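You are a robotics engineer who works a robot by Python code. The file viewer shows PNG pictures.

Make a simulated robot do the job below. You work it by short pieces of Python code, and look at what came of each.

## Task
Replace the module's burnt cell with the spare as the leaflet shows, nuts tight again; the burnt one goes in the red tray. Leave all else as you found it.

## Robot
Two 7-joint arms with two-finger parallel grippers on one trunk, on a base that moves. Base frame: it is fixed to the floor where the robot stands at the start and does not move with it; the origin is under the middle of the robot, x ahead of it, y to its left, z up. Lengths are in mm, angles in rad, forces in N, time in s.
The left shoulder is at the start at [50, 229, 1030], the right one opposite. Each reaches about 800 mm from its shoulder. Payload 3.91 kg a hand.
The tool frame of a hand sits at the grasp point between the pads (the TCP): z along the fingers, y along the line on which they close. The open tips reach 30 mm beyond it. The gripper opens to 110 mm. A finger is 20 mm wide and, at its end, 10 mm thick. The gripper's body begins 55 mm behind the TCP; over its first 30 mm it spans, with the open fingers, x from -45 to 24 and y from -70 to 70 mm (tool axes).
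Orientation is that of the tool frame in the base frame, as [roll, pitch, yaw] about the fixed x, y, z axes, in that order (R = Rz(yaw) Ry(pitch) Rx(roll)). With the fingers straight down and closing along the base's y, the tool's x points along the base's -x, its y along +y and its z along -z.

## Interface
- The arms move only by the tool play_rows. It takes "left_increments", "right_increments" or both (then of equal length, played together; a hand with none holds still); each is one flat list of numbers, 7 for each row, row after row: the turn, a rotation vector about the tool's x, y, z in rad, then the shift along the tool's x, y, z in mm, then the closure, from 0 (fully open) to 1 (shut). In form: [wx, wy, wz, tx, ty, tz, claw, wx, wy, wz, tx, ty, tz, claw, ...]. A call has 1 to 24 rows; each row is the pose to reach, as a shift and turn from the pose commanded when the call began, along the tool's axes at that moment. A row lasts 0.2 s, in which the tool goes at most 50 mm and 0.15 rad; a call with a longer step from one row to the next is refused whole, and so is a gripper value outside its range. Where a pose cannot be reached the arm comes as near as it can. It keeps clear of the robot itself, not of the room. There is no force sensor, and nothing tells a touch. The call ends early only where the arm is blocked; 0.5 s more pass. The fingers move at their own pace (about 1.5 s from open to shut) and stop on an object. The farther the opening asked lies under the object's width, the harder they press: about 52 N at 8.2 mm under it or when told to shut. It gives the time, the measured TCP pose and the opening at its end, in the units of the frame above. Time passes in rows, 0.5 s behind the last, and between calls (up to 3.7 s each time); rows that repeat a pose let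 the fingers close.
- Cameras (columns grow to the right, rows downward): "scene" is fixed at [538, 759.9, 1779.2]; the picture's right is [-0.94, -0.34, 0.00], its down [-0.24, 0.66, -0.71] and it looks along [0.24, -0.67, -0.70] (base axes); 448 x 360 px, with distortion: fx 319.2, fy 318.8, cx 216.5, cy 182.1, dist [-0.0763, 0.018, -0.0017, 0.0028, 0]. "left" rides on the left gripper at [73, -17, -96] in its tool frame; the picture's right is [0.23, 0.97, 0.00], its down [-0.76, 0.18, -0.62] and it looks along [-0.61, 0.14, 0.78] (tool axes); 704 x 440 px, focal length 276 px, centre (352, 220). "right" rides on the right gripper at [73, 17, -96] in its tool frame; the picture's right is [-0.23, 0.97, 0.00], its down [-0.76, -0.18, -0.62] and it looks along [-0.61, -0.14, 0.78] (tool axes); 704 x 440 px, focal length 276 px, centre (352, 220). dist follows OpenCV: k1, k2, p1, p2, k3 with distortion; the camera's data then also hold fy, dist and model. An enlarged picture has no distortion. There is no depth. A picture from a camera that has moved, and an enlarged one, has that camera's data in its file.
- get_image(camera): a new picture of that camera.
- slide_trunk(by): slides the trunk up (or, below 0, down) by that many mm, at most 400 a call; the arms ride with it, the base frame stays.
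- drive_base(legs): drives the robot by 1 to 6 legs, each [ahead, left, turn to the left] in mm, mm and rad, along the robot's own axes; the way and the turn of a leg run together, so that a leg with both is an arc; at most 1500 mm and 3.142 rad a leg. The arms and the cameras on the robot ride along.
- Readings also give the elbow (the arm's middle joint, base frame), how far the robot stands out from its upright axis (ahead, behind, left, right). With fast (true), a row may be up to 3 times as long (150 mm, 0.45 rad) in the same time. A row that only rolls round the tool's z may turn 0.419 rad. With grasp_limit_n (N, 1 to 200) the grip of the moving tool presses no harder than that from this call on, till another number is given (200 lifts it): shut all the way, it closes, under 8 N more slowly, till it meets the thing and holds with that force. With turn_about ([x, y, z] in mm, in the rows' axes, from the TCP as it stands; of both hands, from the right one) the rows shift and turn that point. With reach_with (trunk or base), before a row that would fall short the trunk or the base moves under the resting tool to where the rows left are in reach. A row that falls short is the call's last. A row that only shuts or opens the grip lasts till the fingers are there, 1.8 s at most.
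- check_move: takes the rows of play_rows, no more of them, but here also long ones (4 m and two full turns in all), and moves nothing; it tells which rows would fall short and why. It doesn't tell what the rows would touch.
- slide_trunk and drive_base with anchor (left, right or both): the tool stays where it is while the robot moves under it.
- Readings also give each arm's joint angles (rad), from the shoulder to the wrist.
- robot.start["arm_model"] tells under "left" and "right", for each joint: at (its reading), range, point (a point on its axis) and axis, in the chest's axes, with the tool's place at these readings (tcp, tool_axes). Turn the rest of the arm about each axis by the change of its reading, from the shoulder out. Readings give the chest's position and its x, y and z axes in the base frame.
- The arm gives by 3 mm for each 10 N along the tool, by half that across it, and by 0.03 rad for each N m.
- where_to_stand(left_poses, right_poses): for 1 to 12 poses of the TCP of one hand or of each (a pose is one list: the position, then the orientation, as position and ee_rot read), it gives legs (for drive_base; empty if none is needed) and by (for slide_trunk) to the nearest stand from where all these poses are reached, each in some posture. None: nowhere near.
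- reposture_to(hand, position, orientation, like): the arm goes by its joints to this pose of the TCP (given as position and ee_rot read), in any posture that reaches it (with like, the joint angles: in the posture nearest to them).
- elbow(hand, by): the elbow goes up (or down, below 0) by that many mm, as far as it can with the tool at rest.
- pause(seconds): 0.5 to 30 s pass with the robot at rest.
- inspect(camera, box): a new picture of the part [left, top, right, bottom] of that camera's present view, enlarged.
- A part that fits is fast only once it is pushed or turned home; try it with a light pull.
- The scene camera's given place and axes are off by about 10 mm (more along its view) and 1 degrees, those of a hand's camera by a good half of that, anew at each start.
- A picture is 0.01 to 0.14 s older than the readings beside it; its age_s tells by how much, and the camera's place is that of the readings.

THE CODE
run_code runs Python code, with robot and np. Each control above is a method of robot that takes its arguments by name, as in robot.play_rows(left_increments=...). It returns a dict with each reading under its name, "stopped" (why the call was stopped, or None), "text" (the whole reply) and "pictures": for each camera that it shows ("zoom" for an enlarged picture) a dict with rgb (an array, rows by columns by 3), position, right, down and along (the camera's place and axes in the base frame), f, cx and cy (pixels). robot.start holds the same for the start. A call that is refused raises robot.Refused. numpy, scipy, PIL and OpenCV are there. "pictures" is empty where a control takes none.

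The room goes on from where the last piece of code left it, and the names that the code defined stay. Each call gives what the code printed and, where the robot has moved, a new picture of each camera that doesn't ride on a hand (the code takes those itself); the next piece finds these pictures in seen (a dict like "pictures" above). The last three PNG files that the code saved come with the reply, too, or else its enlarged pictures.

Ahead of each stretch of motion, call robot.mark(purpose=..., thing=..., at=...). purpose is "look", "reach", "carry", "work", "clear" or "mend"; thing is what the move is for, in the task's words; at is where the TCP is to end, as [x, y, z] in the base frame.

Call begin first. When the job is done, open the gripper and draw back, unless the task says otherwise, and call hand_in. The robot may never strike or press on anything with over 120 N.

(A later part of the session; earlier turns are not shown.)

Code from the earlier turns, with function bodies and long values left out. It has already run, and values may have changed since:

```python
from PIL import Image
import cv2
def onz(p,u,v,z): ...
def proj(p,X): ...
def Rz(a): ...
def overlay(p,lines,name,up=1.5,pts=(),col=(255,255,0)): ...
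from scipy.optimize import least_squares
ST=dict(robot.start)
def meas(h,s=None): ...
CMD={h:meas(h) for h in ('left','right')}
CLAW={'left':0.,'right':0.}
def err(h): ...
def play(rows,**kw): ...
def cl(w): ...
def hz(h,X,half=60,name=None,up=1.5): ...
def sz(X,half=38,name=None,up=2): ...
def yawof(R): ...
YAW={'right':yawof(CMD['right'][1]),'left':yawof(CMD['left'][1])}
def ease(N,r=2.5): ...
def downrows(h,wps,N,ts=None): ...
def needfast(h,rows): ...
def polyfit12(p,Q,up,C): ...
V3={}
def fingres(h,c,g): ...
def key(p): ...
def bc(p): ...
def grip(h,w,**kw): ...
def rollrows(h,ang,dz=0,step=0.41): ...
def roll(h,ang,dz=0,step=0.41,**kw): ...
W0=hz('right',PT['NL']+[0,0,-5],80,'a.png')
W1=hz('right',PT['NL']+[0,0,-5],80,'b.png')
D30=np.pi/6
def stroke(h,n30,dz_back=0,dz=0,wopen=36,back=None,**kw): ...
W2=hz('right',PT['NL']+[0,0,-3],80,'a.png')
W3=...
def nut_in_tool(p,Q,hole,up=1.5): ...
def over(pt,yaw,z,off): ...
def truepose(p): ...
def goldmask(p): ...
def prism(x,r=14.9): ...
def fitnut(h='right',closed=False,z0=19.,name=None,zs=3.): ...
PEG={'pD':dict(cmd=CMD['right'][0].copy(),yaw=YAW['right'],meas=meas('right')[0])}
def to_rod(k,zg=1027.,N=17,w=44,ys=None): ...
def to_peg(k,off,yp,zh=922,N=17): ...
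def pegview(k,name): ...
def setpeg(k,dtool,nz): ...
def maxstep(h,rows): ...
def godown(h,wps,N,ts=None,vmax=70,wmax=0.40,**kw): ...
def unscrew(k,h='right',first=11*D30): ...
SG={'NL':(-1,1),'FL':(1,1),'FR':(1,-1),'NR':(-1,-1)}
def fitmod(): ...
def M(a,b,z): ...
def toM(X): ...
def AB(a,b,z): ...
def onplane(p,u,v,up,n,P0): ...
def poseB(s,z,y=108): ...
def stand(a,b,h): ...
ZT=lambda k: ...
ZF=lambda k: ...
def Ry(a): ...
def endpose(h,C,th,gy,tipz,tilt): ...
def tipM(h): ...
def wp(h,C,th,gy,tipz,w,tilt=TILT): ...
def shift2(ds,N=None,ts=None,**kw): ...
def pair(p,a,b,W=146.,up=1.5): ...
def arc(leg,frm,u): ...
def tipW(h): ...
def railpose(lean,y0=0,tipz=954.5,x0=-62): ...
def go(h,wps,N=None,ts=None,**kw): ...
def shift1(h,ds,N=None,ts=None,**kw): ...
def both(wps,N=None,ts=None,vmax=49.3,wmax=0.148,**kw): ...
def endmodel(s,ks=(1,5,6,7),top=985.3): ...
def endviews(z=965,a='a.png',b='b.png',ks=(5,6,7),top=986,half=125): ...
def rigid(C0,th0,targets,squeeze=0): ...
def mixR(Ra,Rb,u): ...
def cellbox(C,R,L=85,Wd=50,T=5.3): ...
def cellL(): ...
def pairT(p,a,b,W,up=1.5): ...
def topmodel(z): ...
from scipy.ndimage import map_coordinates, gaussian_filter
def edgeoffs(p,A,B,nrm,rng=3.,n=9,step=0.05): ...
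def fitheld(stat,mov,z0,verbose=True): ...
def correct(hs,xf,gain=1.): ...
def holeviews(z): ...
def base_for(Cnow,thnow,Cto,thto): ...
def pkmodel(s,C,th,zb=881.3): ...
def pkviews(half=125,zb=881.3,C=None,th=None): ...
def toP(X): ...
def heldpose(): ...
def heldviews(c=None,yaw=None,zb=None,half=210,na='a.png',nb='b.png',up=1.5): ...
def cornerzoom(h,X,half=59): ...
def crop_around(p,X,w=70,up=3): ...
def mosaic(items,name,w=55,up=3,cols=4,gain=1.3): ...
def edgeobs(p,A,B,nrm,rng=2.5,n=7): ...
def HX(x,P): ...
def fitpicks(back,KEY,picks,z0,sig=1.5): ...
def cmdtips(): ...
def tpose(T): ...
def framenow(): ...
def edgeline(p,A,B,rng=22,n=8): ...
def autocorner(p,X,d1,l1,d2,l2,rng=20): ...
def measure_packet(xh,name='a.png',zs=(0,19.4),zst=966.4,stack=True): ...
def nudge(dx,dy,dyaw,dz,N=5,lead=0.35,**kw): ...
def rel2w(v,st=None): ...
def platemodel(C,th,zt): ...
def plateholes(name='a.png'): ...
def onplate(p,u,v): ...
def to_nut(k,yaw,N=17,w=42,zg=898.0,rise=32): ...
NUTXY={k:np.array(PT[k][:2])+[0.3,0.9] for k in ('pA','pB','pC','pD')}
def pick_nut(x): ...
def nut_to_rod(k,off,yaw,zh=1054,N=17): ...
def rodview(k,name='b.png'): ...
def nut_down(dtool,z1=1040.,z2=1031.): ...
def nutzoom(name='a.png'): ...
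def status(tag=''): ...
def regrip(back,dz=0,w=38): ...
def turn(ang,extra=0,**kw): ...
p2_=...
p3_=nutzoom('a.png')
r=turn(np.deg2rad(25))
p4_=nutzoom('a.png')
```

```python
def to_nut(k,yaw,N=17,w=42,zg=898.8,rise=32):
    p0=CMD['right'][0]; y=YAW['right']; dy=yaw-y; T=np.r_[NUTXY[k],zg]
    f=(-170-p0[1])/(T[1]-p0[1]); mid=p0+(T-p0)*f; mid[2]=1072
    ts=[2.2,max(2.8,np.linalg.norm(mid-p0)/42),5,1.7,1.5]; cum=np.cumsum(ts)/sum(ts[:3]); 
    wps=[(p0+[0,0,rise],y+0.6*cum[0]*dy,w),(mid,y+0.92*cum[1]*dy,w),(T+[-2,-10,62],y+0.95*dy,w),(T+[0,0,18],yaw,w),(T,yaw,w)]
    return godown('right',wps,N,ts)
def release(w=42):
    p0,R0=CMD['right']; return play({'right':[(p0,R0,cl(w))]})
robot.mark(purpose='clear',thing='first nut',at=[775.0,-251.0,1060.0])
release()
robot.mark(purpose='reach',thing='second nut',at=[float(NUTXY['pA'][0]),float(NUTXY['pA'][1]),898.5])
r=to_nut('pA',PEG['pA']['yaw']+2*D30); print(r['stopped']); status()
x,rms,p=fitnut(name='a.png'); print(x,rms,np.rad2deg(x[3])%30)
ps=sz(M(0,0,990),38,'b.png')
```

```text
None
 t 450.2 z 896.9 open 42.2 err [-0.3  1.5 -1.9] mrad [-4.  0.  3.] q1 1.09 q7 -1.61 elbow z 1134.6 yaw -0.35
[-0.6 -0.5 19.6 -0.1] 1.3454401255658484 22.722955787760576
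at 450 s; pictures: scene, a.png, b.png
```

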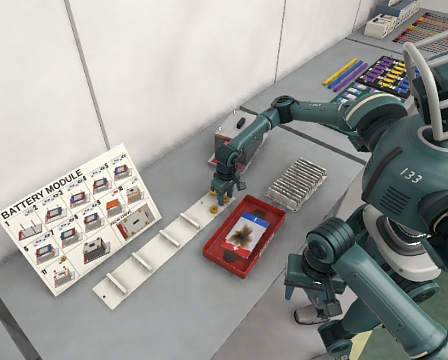

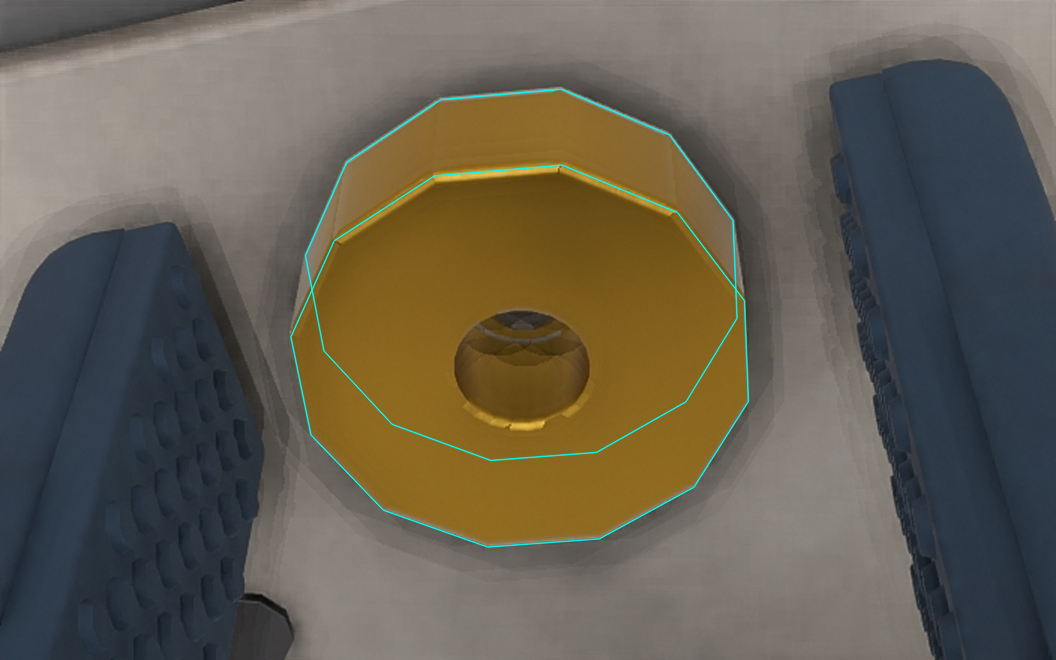

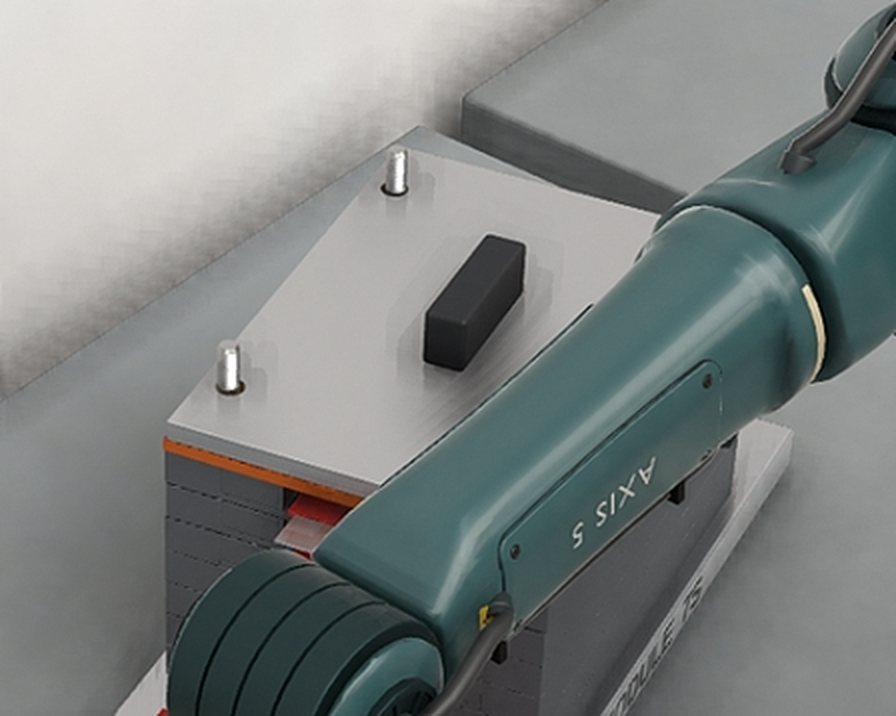

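```python
xn=pick_nut(x)
if 26<ST['right_opening']<31.5:
    robot.mark(purpose='carry',thing='second nut',at=[880.8,-404.3,1033.0])
    r=nut_to_rod('FR',xn,-0.42); print(r['stopped']); status()
    xn,rms,p=fitnut(closed=True); print('held',xn[:3],np.rad2deg(xn[3])%30,rms)
    pv=rodview('FR','a.png')
```

```text
right [784.4 -16.6 896.4] [-3.138, 0.001, 2.792] open 26.9 err [-2.3 -1.5 -2.3] mrad [-3.7  0.3  3.2] q [1.09, 0.9, -1.33, 1.6, -1.87, 1.44, -1.61]
t 451.2 base [230.8, 11.6, 0.497] chest [227.9, 8.7, 1225.3]
held [-0.5  0.1 19.1] 21.910835994545074 0.4651355388445375
None
 t 455.6 z 1053.8 open 26.9 err [-1.  -0.9 -0.2] mrad [-1.  2. -1.] q1 1.24 q7 -2.65 elbow z 1216.0 yaw -0.42
held [-0.6  0.1 19.3] 22.514254585496246 0.5830859299040743
rod in tool by readings [-1.1  1.4 42.3]
at 456 s; pictures: scene, a.png
```

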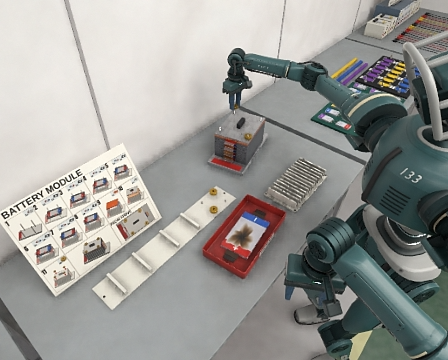

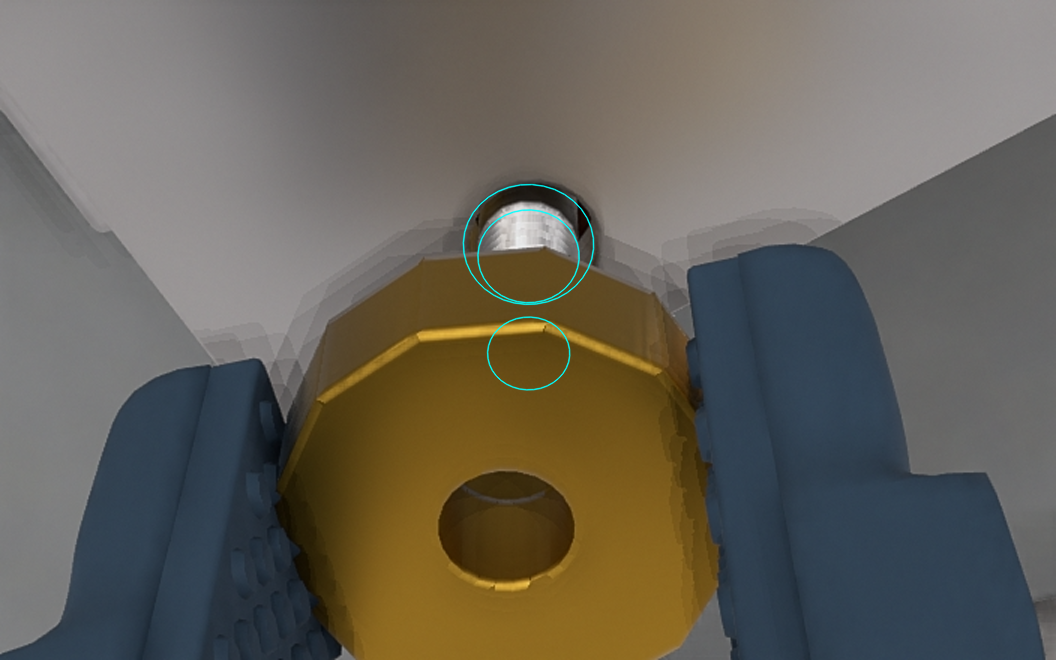

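```python
robot.mark(purpose='carry',thing='second nut',at=[880.8,-404.3,1033.0])
ok=nut_down([0.4,0.5]); print(ok); status()
p1_=nutzoom('a.png')
```

```text
right [ 879.9 -406.2 1038.7] [3.139, -0.001, 2.721] open 26.9 err [-0.5 -2.1 -1.3] mrad [ 2.8 -0.1 -0.6] q [1.21, 1.43, -1.11, 1.01, -1.66, 1.63, -2.66]
t 456.9 base [230.8, 11.6, 0.497] chest [227.8, 9.0, 1225.3]
right [ 880.2 -405.  1033.4] [3.14, -0.001, 2.722] open 26.9 err [-0.2 -0.9  2.4] mrad [1.9 0.3 0.4] q [1.19, 1.44, -1.11, 1.02, -1.65, 1.61, -2.65]
t 457.8 base [230.8, 11.6, 0.497] chest [227.8, 9.2, 1225.4]
True
 t 457.8 z 1033.4 open 26.9 err [-0.2 -0.9  2.4] mrad [2. 0. 0.] q1 1.19 q7 -2.65 elbow z 1212.1 yaw -0.42
at 458 s; pictures: scene, a.png
```

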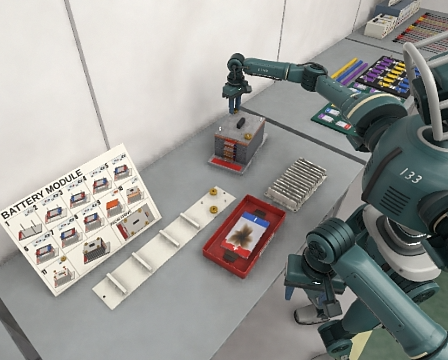

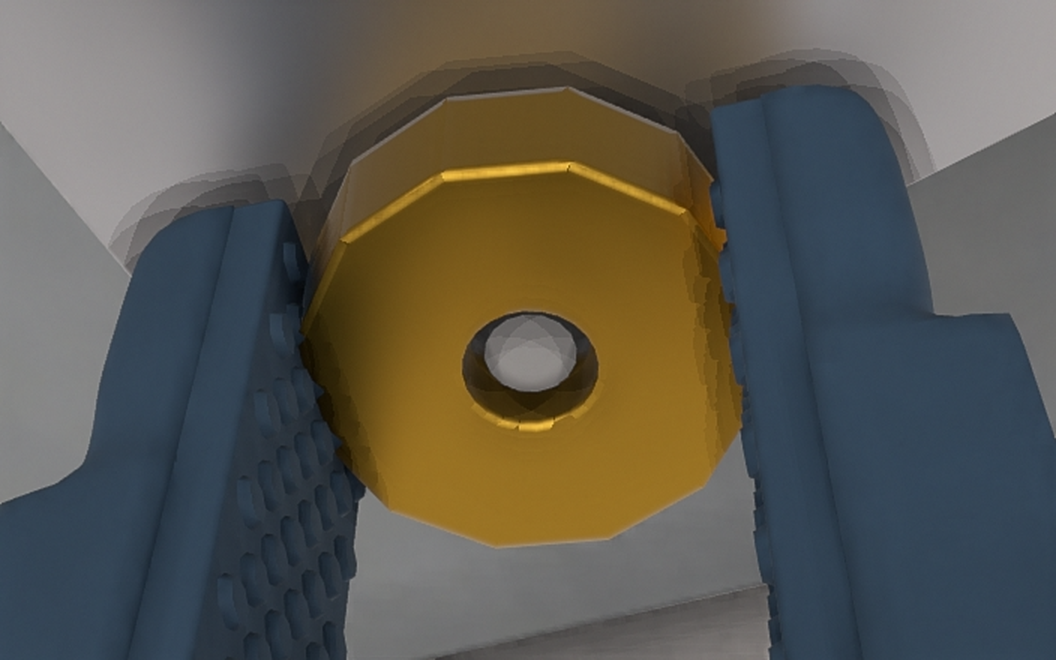

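```python
robot.mark(purpose='work',thing='second nut',at=[880.8,-404.3,1028.0])
r=turn(10*D30,extra=0.3); print(r['stopped'])
p1_=nutzoom('a.png')
```

```text
turn t 461.0 z 1031.9 open 26.9 err [ 0.7 -1.9  1.6] mrad [-2.  1.  3.] q1 1.15 q7 2.58 elbow z 1209.5 yaw -5.66
None
at 461 s; pictures: scene, a.png
```

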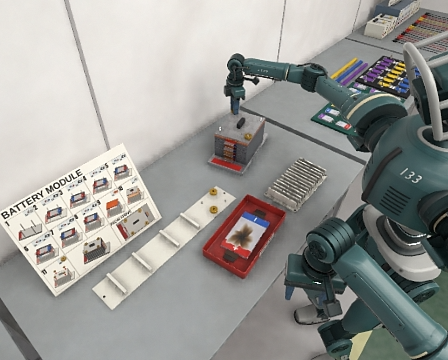

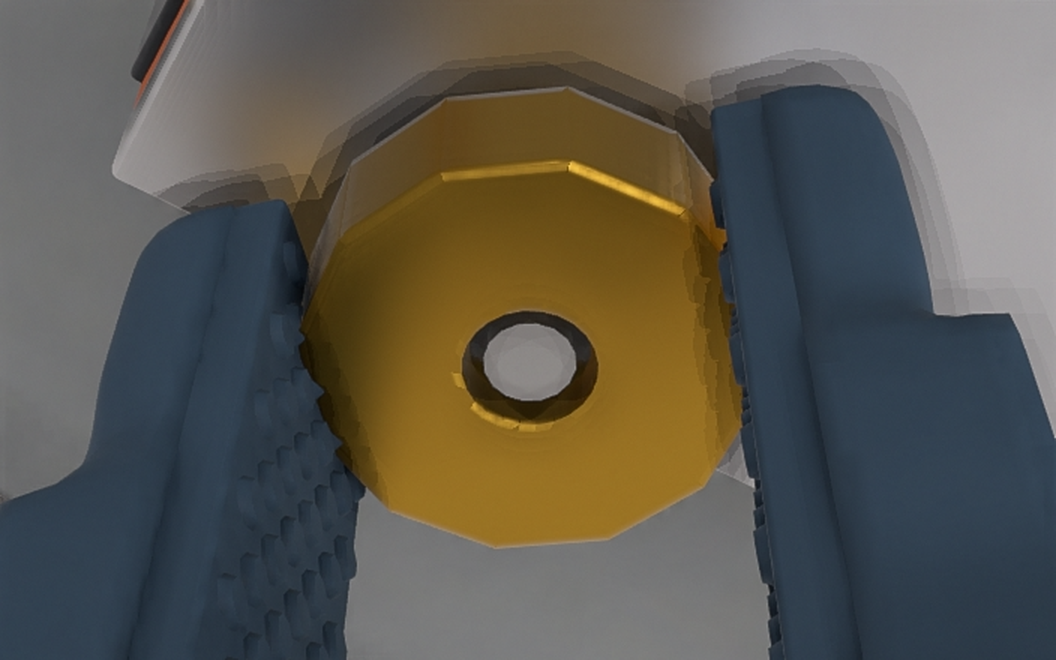

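```python
def regrip(back,dz=0,w=38,dxy=(0,0)):
    h='right'; p,R=CMD[h]; CLAW[h]=cl(w); d=np.r_[dxy,0]
    rows=[(p+d,R,cl(w))]+[(q+d,Q,c) for q,Q,c in rollrows(h,back,dz)]; rows+=[(rows[-1][0],rows[-1][1],1.0)]
    r=play({h:rows},**({'fast':True} if dz else {})); YAW[h]+=back; status('grip'); return r
def rundown(n,dz0=0,dxy=(0,0)):
    for i in range(n):
        r=regrip(10*D30,dz0 if i==0 else 0,dxy=dxy if i==0 else (0,0))
        if r['stopped'] or abs(err('right')[0]).max()>3.5: return False
        r=turn(10*D30)
        if r['stopped'] or abs(err('right')[1][2])>0.015: return False
    return True
print(rundown(3,1.8,(0.2,-0.8)))
p1_=nutzoom('a.png')
```

```text
grip t 464.7 z 1030.5 open 28.5 err [-1.   0.6 -1.6] mrad [ 2. -3.  4.] q1 1.20 q7 -2.65 elbow z 1211.1 yaw -0.42
turn t 468.0 z 1030.3 open 28.5 err [-1.1 -1.4 -0.7] mrad [ 2.  2. -5.] q1 1.13 q7 2.58 elbow z 1209.6 yaw -5.66
grip t 472.1 z 1030.1 open 28.4 err [-0.   1.  -0.9] mrad [ 2. -3.  6.] q1 1.17 q7 -2.65 elbow z 1212.7 yaw -0.42
turn t 475.3 z 1030.6 open 28.4 err [-0.5 -0.6  0.6] mrad [ 0.  0. -1.] q1 1.14 q7 2.58 elbow z 1208.6 yaw -5.66
grip t 479.4 z 1030.0 open 26.9 err [ 0.5 -0.5  0. ] mrad [-2. -3.  4.] q1 1.17 q7 -2.65 elbow z 1208.7 yaw -0.42
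turn t 482.6 z 1029.2 open 26.8 err [ 1.  -0.4  0.3] mrad [ 1. -2.  1.] q1 1.12 q7 2.58 elbow z 1204.4 yaw -5.66
True
at 483 s; pictures: scene, a.png
```

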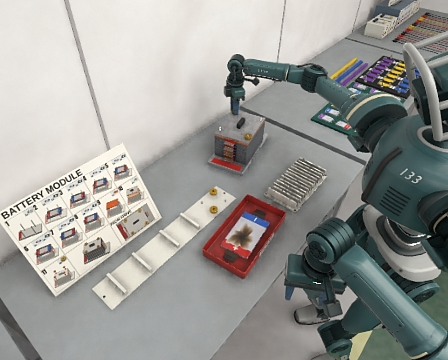

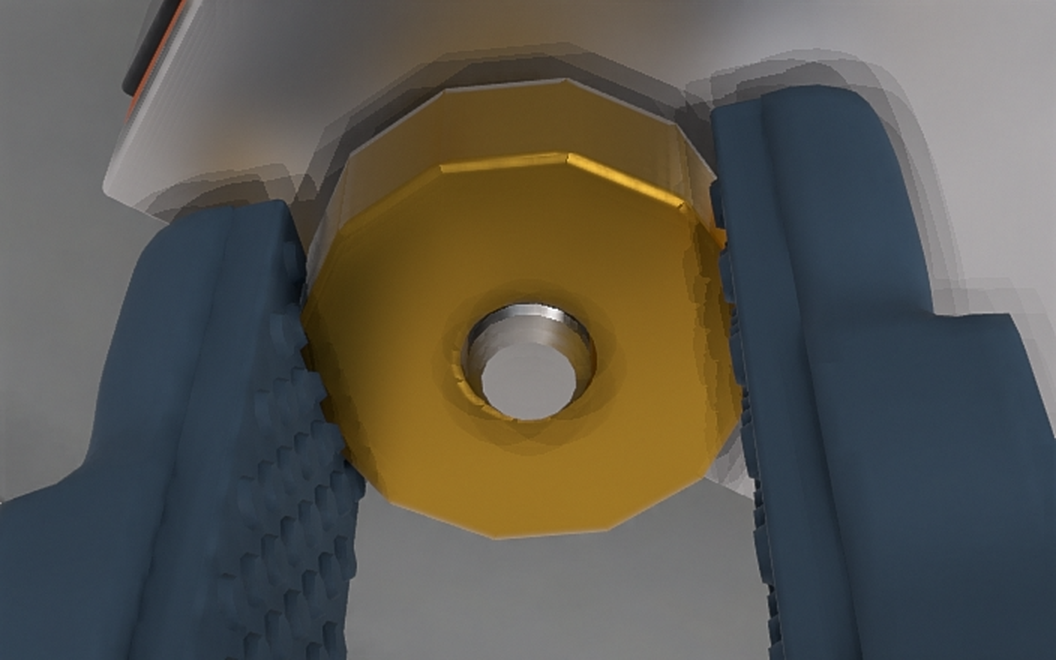

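```python
def protrusion(p,k='NL',name=None,guess=None):
    """height of rod tip over nut top from one hand picture; edge fit of tip disc and nut outline"""
    c0=M(SG[k][0]*61.9,SG[k][1]*70,0); rgb=p['rgb']
    hsv=cv2.cvtColor(cv2.GaussianBlur(rgb,(0,0),0.8),cv2.COLOR_RGB2HSV).astype(int)
    u,v=proj(p,c0+[0,0,1011.5]); yy,xx=np.mgrid[:rgb.shape[0],:rgb.shape[1]]
    g=gaussian_filter(rgb.astype(float),(0.8,0.8,0))
    def edges(P,Nn,rng):
        out=[]; d=np.arange(-rng,rng+.01,.1)
        for X,n_ in zip(P,Nn):
            a=proj(p,X); nr=proj(p,X+0.1*n_)-a; nr/=np.linalg.norm(nr); tg=np.array([-nr[1],nr[0]]); prof=0
            for s in (-1.5,0,1.5):
                q=a+tg*s+np.outer(d,nr); prof=prof+np.stack([map_coordinates(g[...,c],[q[:,1],q[:,0]],order=1,mode='nearest') for c in range(3)],1)
            gr=gaussian_filter(np.linalg.norm(np.gradient(prof,axis=0),axis=1),4); i=np.argmax(gr); out.append((a+nr*d[i],nr,gr[i]))
        return out
    # tip disc: flat grey blob
    sc=p['f']/np.linalg.norm(p['position']-(c0+[0,0,1011.5]))
    gray=g.mean(2); sd=np.sqrt(np.maximum(gaussian_filter(gray**2,0.9*sc)-gaussian_filter(gray,0.9*sc)**2,0))
    score=sd+200*(hsv[...,1]>45)+200*(np.hypot(xx-u,yy-v)>7*sc)+0.15*(255-gray)
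    score=gaussian_filter(score,0.6*sc); v0,u0=np.unravel_index(np.argmin(score),score.shape)
    C=onz(p,u0,v0,1011.5) if guess is None else onz(p,*guess,1011.5); rt=3.0
    az=np.arctan2(*(p['position']-c0)[1::-1])
    an=az+np.deg2rad(np.arange(0,360,10.)); Dn=np.c_[np.cos(an),np.sin(an),0*an]
    for rng in (0.9*sc,0.4*sc,0.25*sc):
        E=edges(C+rt*Dn,Dn,rng); Q=np.array([onz(p,*e[0],1011.5) for e in E])
        s=least_squares(lambda x:np.hypot(Q[:,0]-x[0],Q[:,1]-x[1])-x[2],[C[0],C[1],rt],loss='cauchy',f_scale=0.05); C=np.r_[s.x[:2],1011.5]; rt=s.x[2]
    # nut outline, on the same axis
    def pts(x):
        P=[];Nn=[]
        for j in range(12):
            a0=x[1]+j*D30; am=a0+D30/2; rel=np.cos(am-az); n_=np.array([np.cos(am),np.sin(am),0]); t_=np.array([-n_[1],n_[0],0])
            if abs(rel)<0.62: continue
            for s_ in (-2.2,0,2.2): P.append(np.r_[C[:2],x[0]-(10 if rel>0 else 0)]+n_*x[2]+t_*s_); Nn.append(n_)
        return np.array(P),np.array(Nn)
    best=None
    for z0 in (1008.,1010.,1012.):
      for ph in np.deg2rad([0,7.5,15,22.5]):
        x=np.array([z0,ph,14.4])
        for rng in (0.9*sc,0.4*sc):
            P,Nn=pts(x); E=edges(P,Nn,rng); x1=x.copy()
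            def f(y):
                Rr_=Rz(y[1]-x1[1]); Pq=(P-np.r_[C[:2],0]+Nn*(y[2]-x1[2]))@Rr_.T+np.r_[C[:2],y[0]-x1[0]]
                return np.r_[[(proj(p,X)-e[0])@e[1] for X,e in zip(Pq,E)],(y[2]-14.4)*3]
            s=least_squares(f,x,loss='cauchy',f_scale=0.5); x=s.x
        cost=s.cost/len(E)
        if best is None or cost<best[0]: best=(cost,x)
    x=best[1]
    if name:
        a=x[1]+np.arange(13)*D30; r_=x[2]/np.cos(D30/2); ring=lambda z:np.c_[C[0]+r_*np.cos(a),C[1]+r_*np.sin(a),np.full(13,z)]
        overlay(p,[C+rt*np.r_[Dn,Dn[:1]],ring(x[0]),ring(x[0]-10)],name,col=(0,255,255))
    return dict(proud=round(1011.5-x[0],2),ang=round(np.rad2deg(x[1])%30,1),flat=round(x[2],2),tip=round(rt,2),cost=round(best[0],3))
print('orig',protrusion(V3['NL'],name='a.png'))
for nm_,pp in (('W0',W0),('W1',W1),('W2',W2),('W3',W3),('1230',p2_),('1485',p3_)): print(nm_,protrusion(pp))
print('final',protrusion(p4_,name='b.png'))
print('FR 1200',protrusion(p1_,'FR',name='c.png'))
```

```text
orig {'proud': np.float64(3.41), 'ang': np.float64(23.2), 'flat': np.float64(14.62), 'tip': np.float64(3.0), 'cost': np.float64(0.044)}
W0 {'proud': np.float64(3.45), 'ang': np.float64(23.0), 'flat': np.float64(14.59), 'tip': np.float64(2.99), 'cost': np.float64(0.042)}
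W1 {'proud': np.float64(2.48), 'ang': np.float64(29.9), 'flat': np.float64(14.53), 'tip': np.float64(2.99), 'cost': np.float64(0.15)}
W2 {'proud': np.float64(1.12), 'ang': np.float64(15.7), 'flat': np.float64(14.4), 'tip': np.float64(3.01), 'cost': np.float64(0.129)}
W3 {'proud': np.float64(0.21), 'ang': np.float64(15.6), 'flat': np.float64(14.55), 'tip': np.float64(3.01), 'cost': np.float64(0.079)}
1230 {'proud': np.float64(2.56), 'ang': np.float64(1.5), 'flat': np.float64(14.6), 'tip': np.float64(3.0), 'cost': np.float64(0.126)}
1485 {'proud': np.float64(3.44), 'ang': np.float64(17.4), 'flat': np.float64(14.48), 'tip': np.float64(2.97), 'cost': np.float64(0.052)}
final {'proud': np.float64(3.62), 'ang': np.float64(18.5), 'flat': np.float64(14.54), 'tip': np.float64(2.99), 'cost': np.float64(0.119)}
FR 1200 {'proud': np.float64(2.54), 'ang': np.float64(13.3), 'flat': np.float64(14.52), 'tip': np.float64(2.99), 'cost': np.float64(0.055)}
at 483 s; pictures: a.png, b.png, c.png
```

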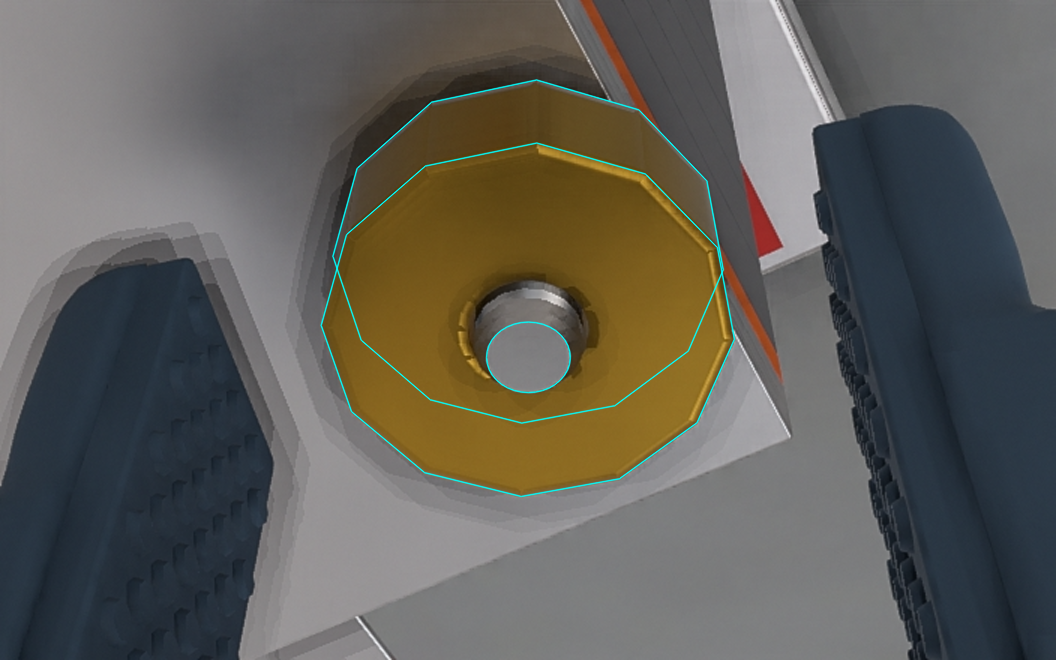

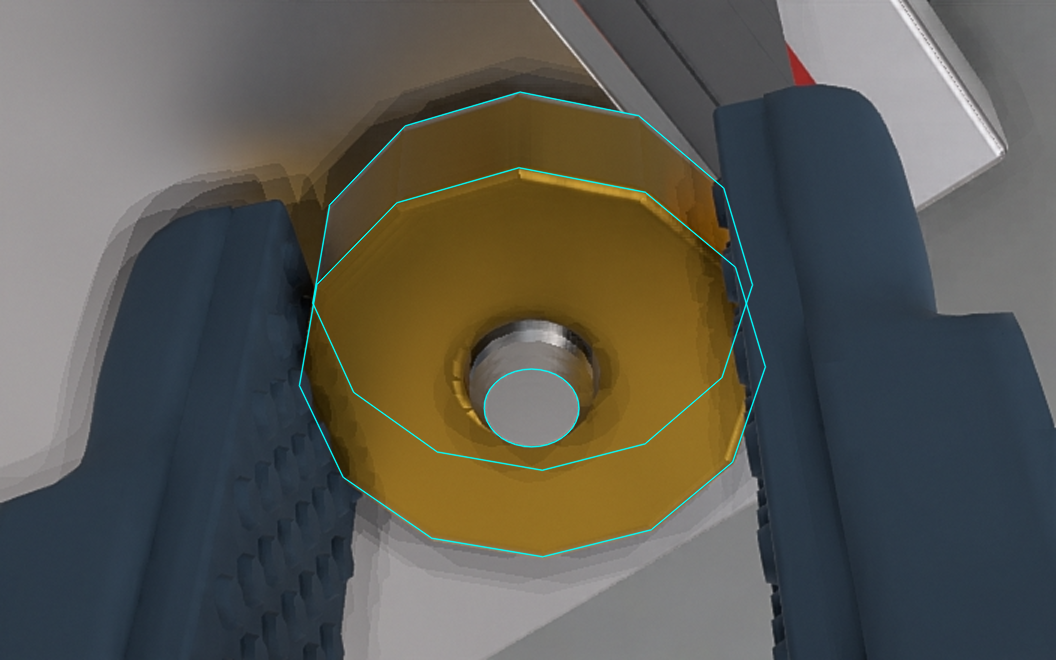

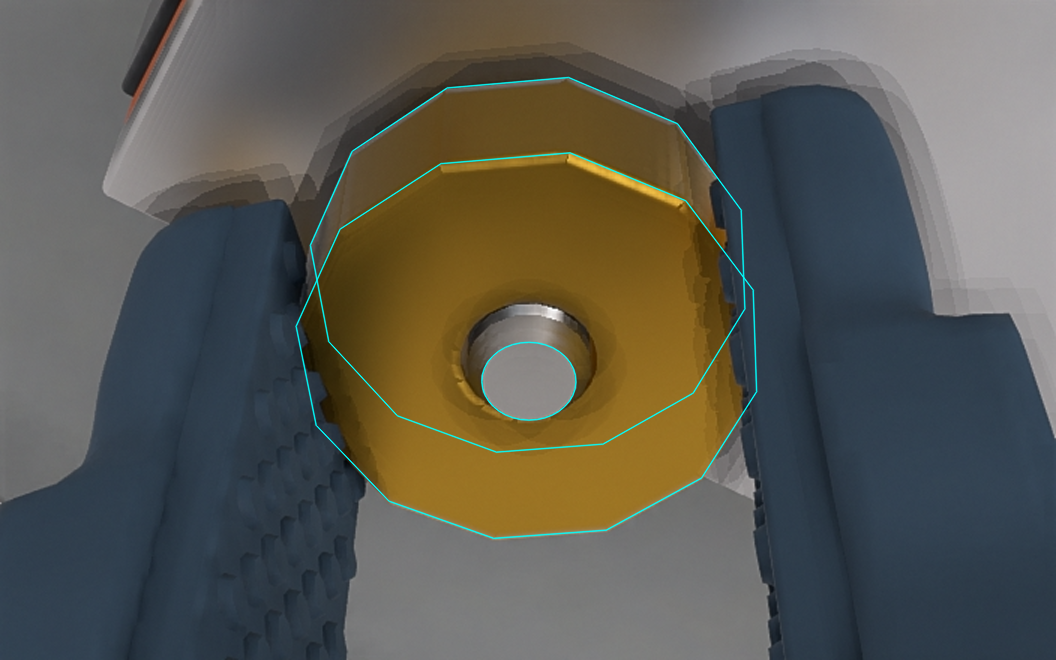

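```python
def nutstate(k,name=None):
    X,R=meas('right'); p=hz('right',X+R@[0,0,23],72); q=protrusion(p,k,name)
    q['phase']=round((np.rad2deg(ST['right_ee_rot'][2])-q['ang'])%30,1); print({a:float(b) for a,b in q.items()}); return q
q=nutstate('FR')
back=np.deg2rad(300+((15-q['phase']+15)%30-15)); print(np.rad2deg(back))
r=regrip(back,-0.5); q=nutstate('FR')
r=turn(np.deg2rad(250)); q=nutstate('FR','a.png')
```

```text
{'proud': 2.54, 'ang': 13.3, 'flat': 14.52, 'tip': 2.99, 'cost': 0.052, 'phase': 22.7}
292.3
grip t 486.3 z 1027.4 open 28.8 err [-0.   0.1 -1. ] mrad [ 8. -4.  3.] q1 1.06 q7 -2.52 elbow z 1204.8 yaw -0.55
{'proud': 2.65, 'ang': 14.9, 'flat': 14.53, 'tip': 2.99, 'cost': 0.062, 'phase': 13.5}
turn t 489.6 z 1026.5 open 27.9 err [ 0.4 -1.3 -1.1] mrad [ 5. -3. -2.] q1 1.02 q7 1.84 elbow z 1208.3 yaw -4.92
{'proud': 3.24, 'ang': 15.7, 'flat': 14.54, 'tip': 2.98, 'cost': 0.035, 'phase': 2.4}
at 490 s; pictures: scene, a.png
```

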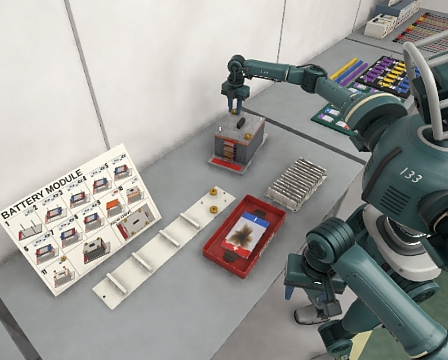

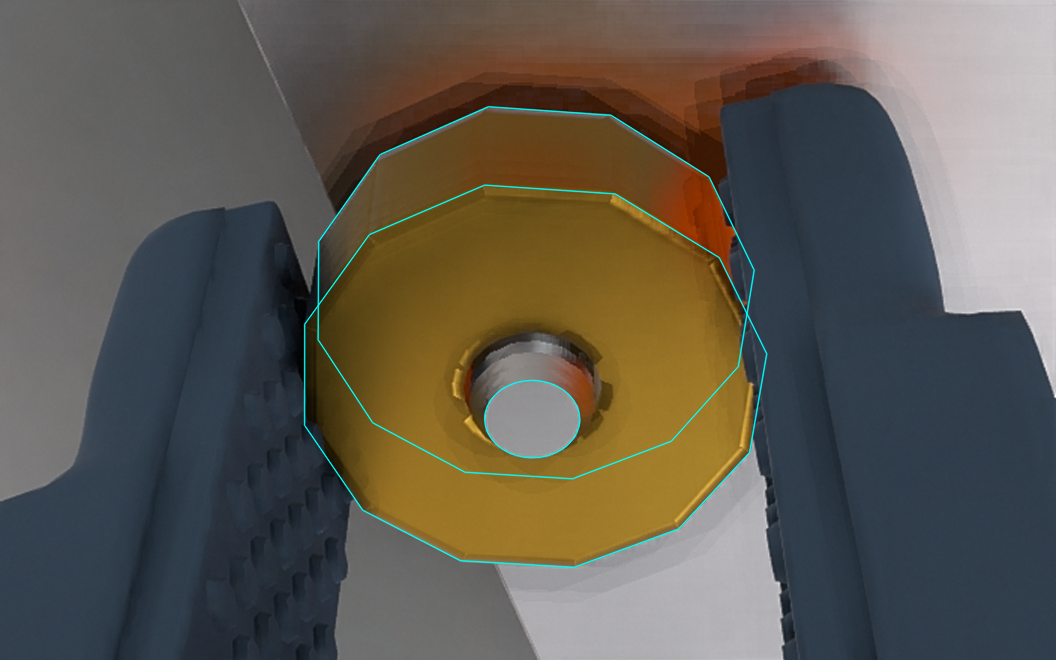

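```python
r=turn(np.deg2rad(40),extra=0.1); q=nutstate('FR','a.png')
```

```text
turn t 490.8 z 1025.8 open 26.9 err [-0.  -0.  -1.7] mrad [ 0. -1. 12.] q1 1.00 q7 2.53 elbow z 1202.9 yaw -5.62
{'proud': 3.42, 'ang': 16.8, 'flat': 14.36, 'tip': 2.96, 'cost': 0.052, 'phase': 22.1}
at 491 s; pictures: scene, a.png
```

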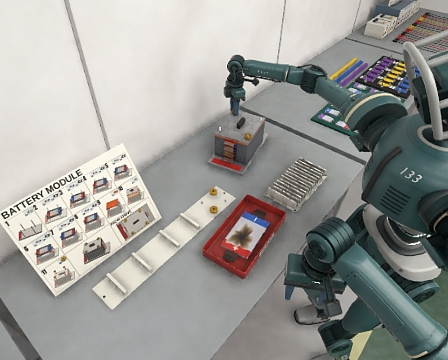

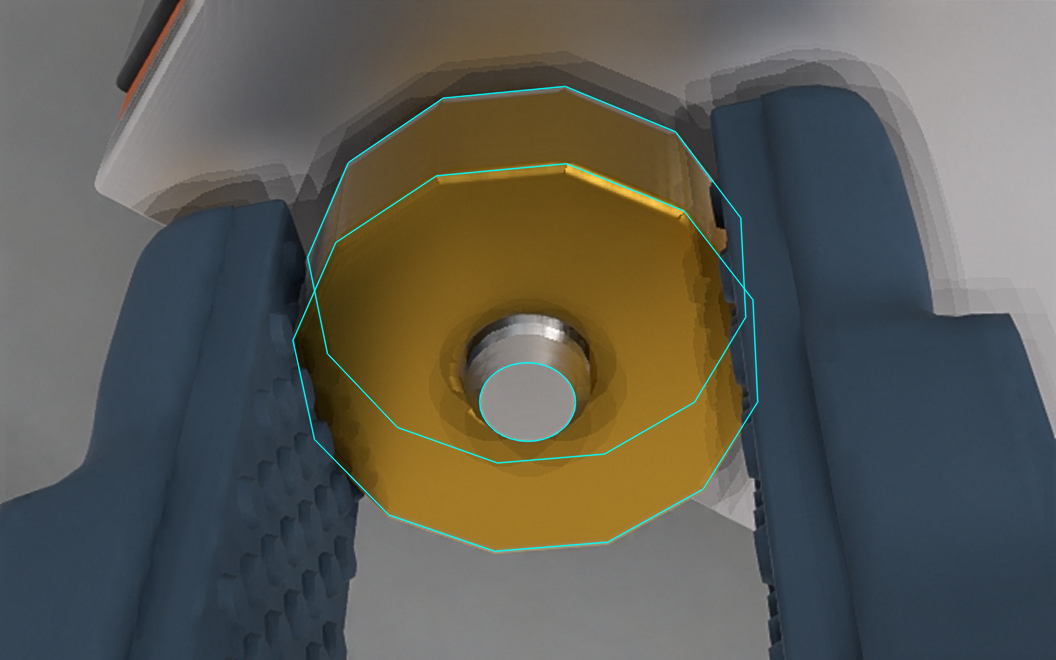

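```python
robot.mark(purpose='clear',thing='second nut',at=[880.8,-404.3,1060.0])
release(); q=nutstate('FR')
robot.mark(purpose='reach',thing='third nut',at=[float(NUTXY['pC'][0]),float(NUTXY['pC'][1]),898.5])
r=to_nut('pC',PEG['pC']['yaw']+4*D30-0.12); print(r['stopped']); status()
x,rms,p=fitnut(name='a.png'); print(x,rms,np.rad2deg(x[3])%30)
```

```text
{'proud': 3.51, 'ang': 16.9, 'flat': 14.44, 'tip': 2.97, 'cost': 0.057, 'phase': 21.6}
None
 t 496.9 z 896.8 open 41.8 err [-1.8 -1.6 -2. ] mrad [-4. -2. -0.] q1 1.09 q7 -1.91 elbow z 1115.9 yaw -0.08
[-1.8  0.2 18.4  0.5] 1.529235905022721 0.2970765847533521
at 497 s; pictures: scene, a.png
```

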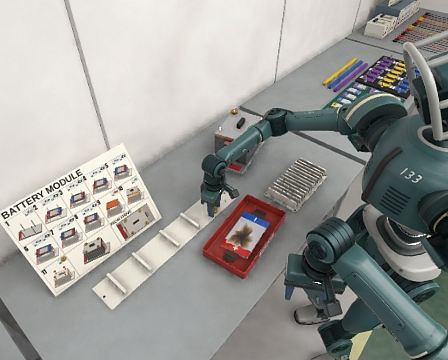

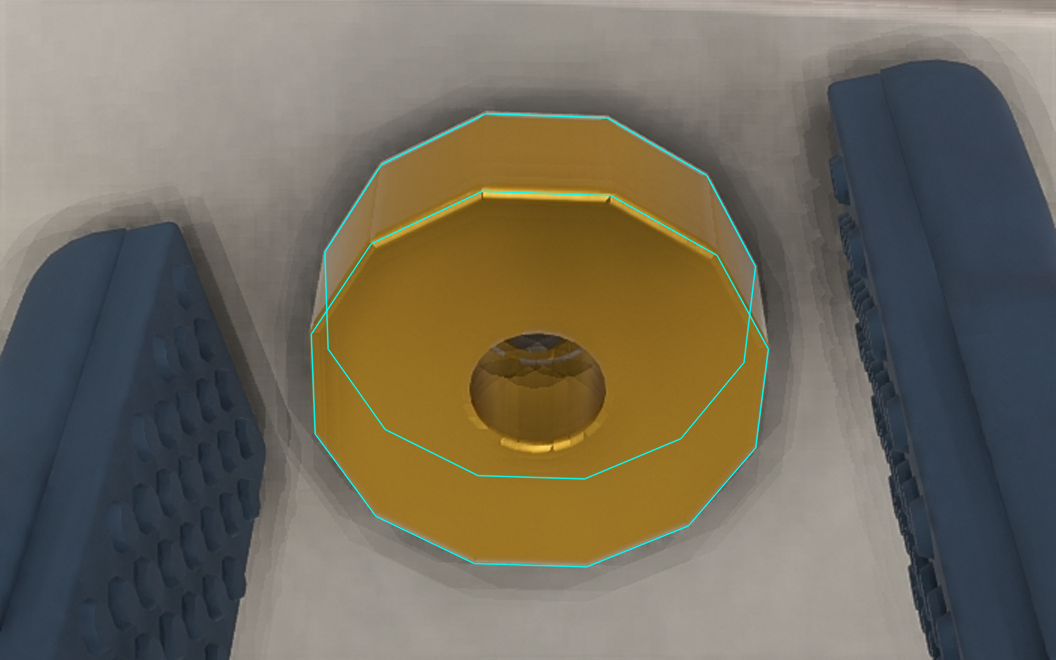

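```python
def pick_nut(x):
    p0,R0=CMD['right']; d=R0@np.array([np.clip(x[0],-3,3),np.clip(x[1],-3,3)*0.5,0])+[0,0,np.clip(19.2-x[2],-2,2)]
    ph=np.rad2deg(x[3])%30; dy=0 if abs(ph-15)<9 else np.deg2rad((20-ph)%30-30 if ph<15 else (20-ph))
    rows=[(p0+d*0.6,Rz(dy/2)@R0,cl(40)),(p0+d,Rz(dy)@R0,cl(38)),(p0+d,Rz(dy)@R0,1.0)]
    r=play({'right':rows}); YAW['right']+=dy; status('pick')
    x,rms,p=fitnut(closed=True); print('held',x[:3],np.rad2deg(x[3])%30,rms); return x
xn=pick_nut(x)
if 26<ST['right_opening']<31.5:
    robot.mark(purpose='carry',thing='third nut',at=[897.8,-266.0,1033.0])
    r=nut_to_rod('FL',xn,-0.12); print(r['stopped']); status()
    xn,rms,p=fitnut(closed=True); print('held',xn[:3],np.rad2deg(xn[3])%30,rms)
    pv=rodview('FL','a.png')
```

```text
pick t 498.2 z 897.6 open 28.4 err [-0.9 -0.3 -2. ] mrad [-4.  3.  0.] q1 1.09 q7 -1.75 elbow z 1114.4 yaw -0.26
held [-0.1  0.1 19.1] 19.332999585763186 0.5760094975276822
None
 t 501.9 z 1052.7 open 28.1 err [ 0.  -0.9 -1.3] mrad [1. 4. 1.] q1 1.26 q7 -2.61 elbow z 1202.2 yaw -0.12
held [-0.2  0.1 19.2] 19.120924254299553 0.6918477600450837
rod in tool by readings [-0.1  1.  41.2]
at 502 s; pictures: scene, a.png
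```

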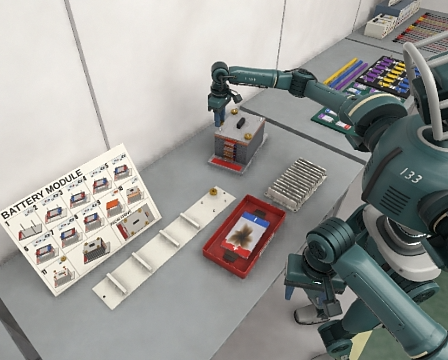

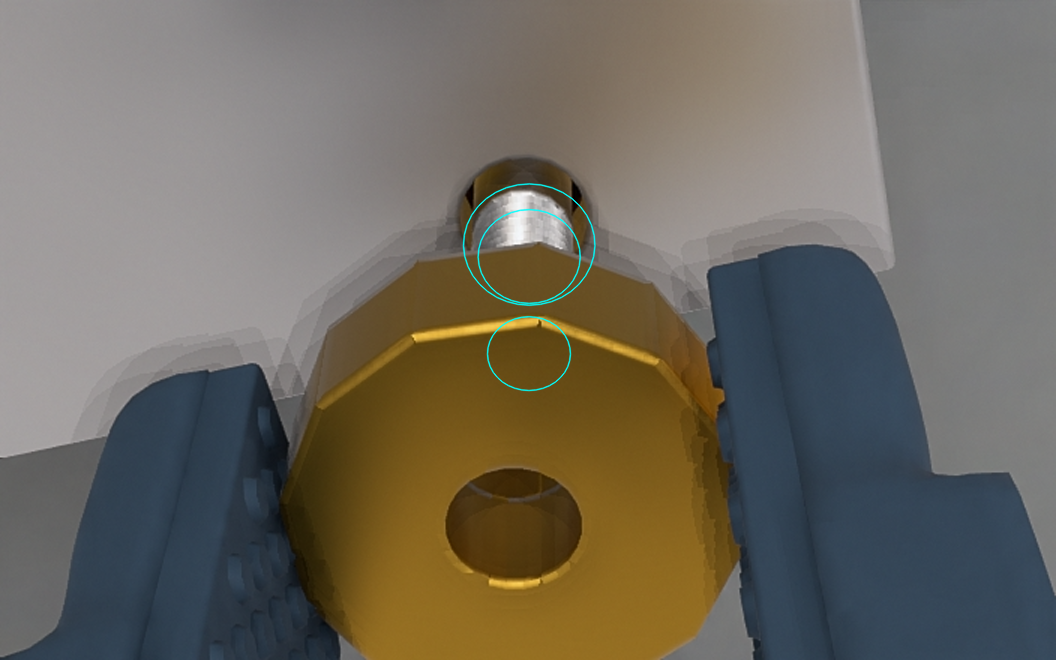

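```python
robot.mark(purpose='carry',thing='third nut',at=[897.8,-266.0,1033.0])
ok=nut_down([1.3,0.3],z2=1030.6); print(ok); status()
q=nutstate('FL','a.png')
if ok and ST['right_position'][2]<1035 and err('right')[0][2]>0:
    robot.mark(purpose='work',thing='third nut',at=[897.8,-266.0,1028.0])
    r=turn(10*D30,extra=0.3); print(r['stopped'])
    q=nutstate('FL','b.png')
```

```text
right [ 896.6 -266.4 1040.4] [3.141, -0.004, 3.023] open 28.1 err [ 0.2 -1.   0.4] mrad [1.1 3.9 1.4] q [1.23, 1.25, -1.08, 1.21, -1.72, 1.69, -2.6]
t 503.2 base [230.8, 11.6, 0.497] chest [228.4, 9.4, 1228.0]
right [ 897.  -266.  1033.7] [3.139, 0.002, 3.02] open 28.1 err [ 0.6 -0.6  3.1] mrad [ 2.3 -2.3 -1.6] q [1.22, 1.26, -1.09, 1.21, -1.72, 1.67, -2.6]
t 504.1 base [230.8, 11.6, 0.497] chest [228.1, 9.7, 1228.2]
True
 t 504.1 z 1033.7 open 28.1 err [ 0.6 -0.6  3.1] mrad [ 2. -2. -2.] q1 1.22 q7 -2.60 elbow z 1196.2 yaw -0.12
{'proud': -1.69, 'ang': 6.3, 'flat': 14.67, 'tip': 3.02, 'cost': 0.082, 'phase': 16.7}
turn t 507.3 z 1031.5 open 26.7 err [ 0.2 -1.9  1.6] mrad [-1. -4.  4.] q1 1.12 q7 2.62 elbow z 1186.7 yaw -5.36
None
{'proud': -0.65, 'ang': 15.6, 'flat': 14.54, 'tip': 3.0, 'cost': 0.024, 'phase': 7.8}
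at 507 s; pictures: scene, a.png, b.png
```

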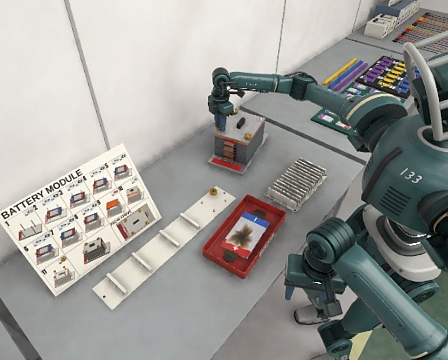

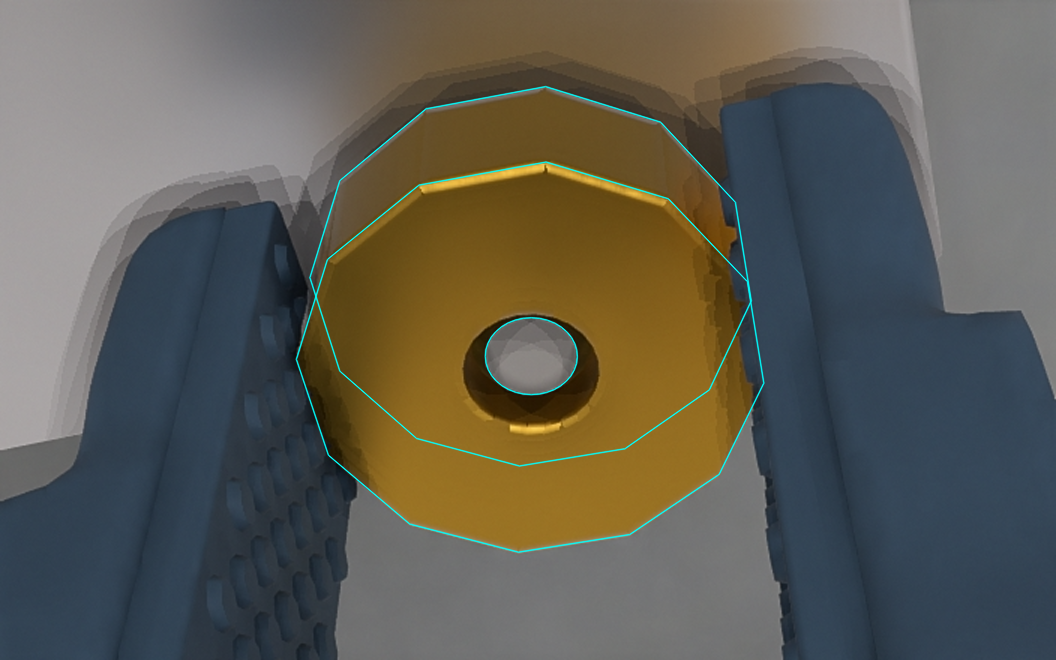

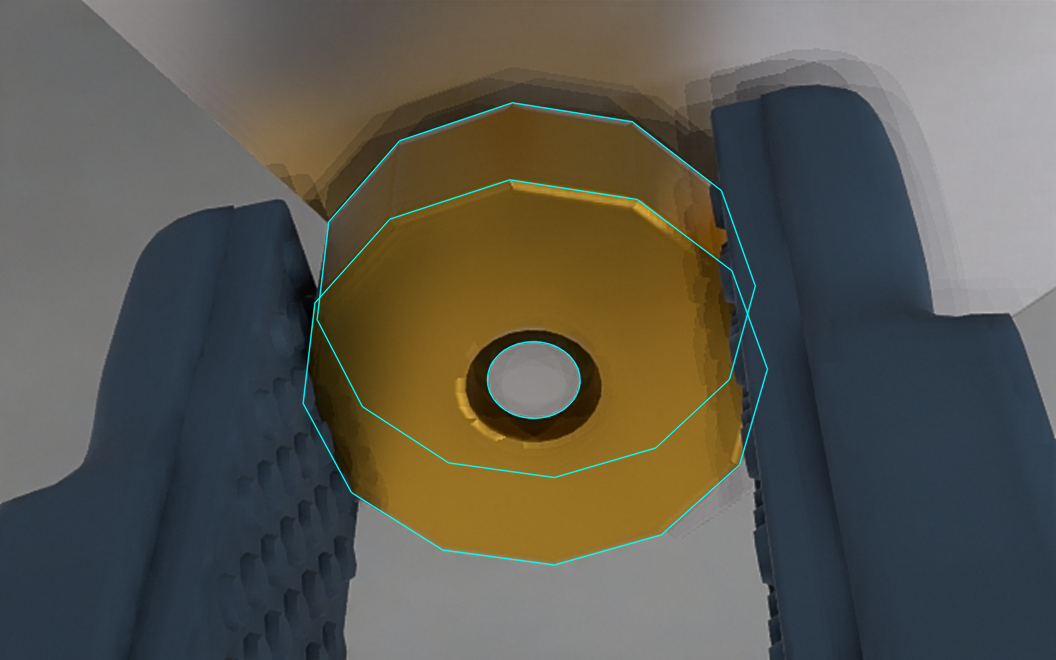

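```python
def rundown(n,dz0=0,dxy=(0,0),first=304,deg=308):
    for i in range(n):
        r=regrip(np.deg2rad(first if i==0 else deg),dz0 if i==0 else 0,dxy=dxy if i==0 else (0,0))
        if r['stopped'] or abs(err('right')[0]).max()>3.5: return False
        r=turn(np.deg2rad(deg))
        if r['stopped'] or abs(err('right')[1][2])>0.015 or abs(err('right')[0]).max()>3.5: return False
    return True
print(rundown(3,2.3,(0.3,-0.9)))
q=nutstate('FL','a.png')
```

```text
grip t 511.2 z 1031.5 open 28.1 err [-0.8  0.  -0.7] mrad [ 1. -3.  4.] q1 1.22 q7 -2.67 elbow z 1195.1 yaw -0.05
turn t 514.6 z 1030.7 open 26.8 err [ 1.9  0.2 -0.4] mrad [-1. -4.  1.] q1 1.10 q7 2.70 elbow z 1188.4 yaw -5.43
grip t 518.9 z 1030.4 open 26.8 err [ 1.4 -0.3 -0.7] mrad [ 3. -2.  5.] q1 1.16 q7 -2.68 elbow z 1195.6 yaw -0.05
turn t 522.3 z 1028.5 open 26.8 err [-0.3  0.  -1.5] mrad [ 5. -1. -1.] q1 1.10 q7 2.69 elbow z 1188.1 yaw -5.43
grip t 526.6 z 1029.0 open 26.8 err [-0.2  1.3 -1. ] mrad [-1.  1.  6.] q1 1.16 q7 -2.68 elbow z 1193.0 yaw -0.05
turn t 530.0 z 1027.7 open 26.8 err [ 1.  -0.3 -1.3] mrad [-3.  2. -5.] q1 1.10 q7 2.70 elbow z 1187.5 yaw -5.43
True
{'proud': 2.68, 'ang': 25.9, 'flat': 14.42, 'tip': 2.97, 'cost': 0.017, 'phase': 22.9}
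at 530 s; pictures: scene, a.png
```

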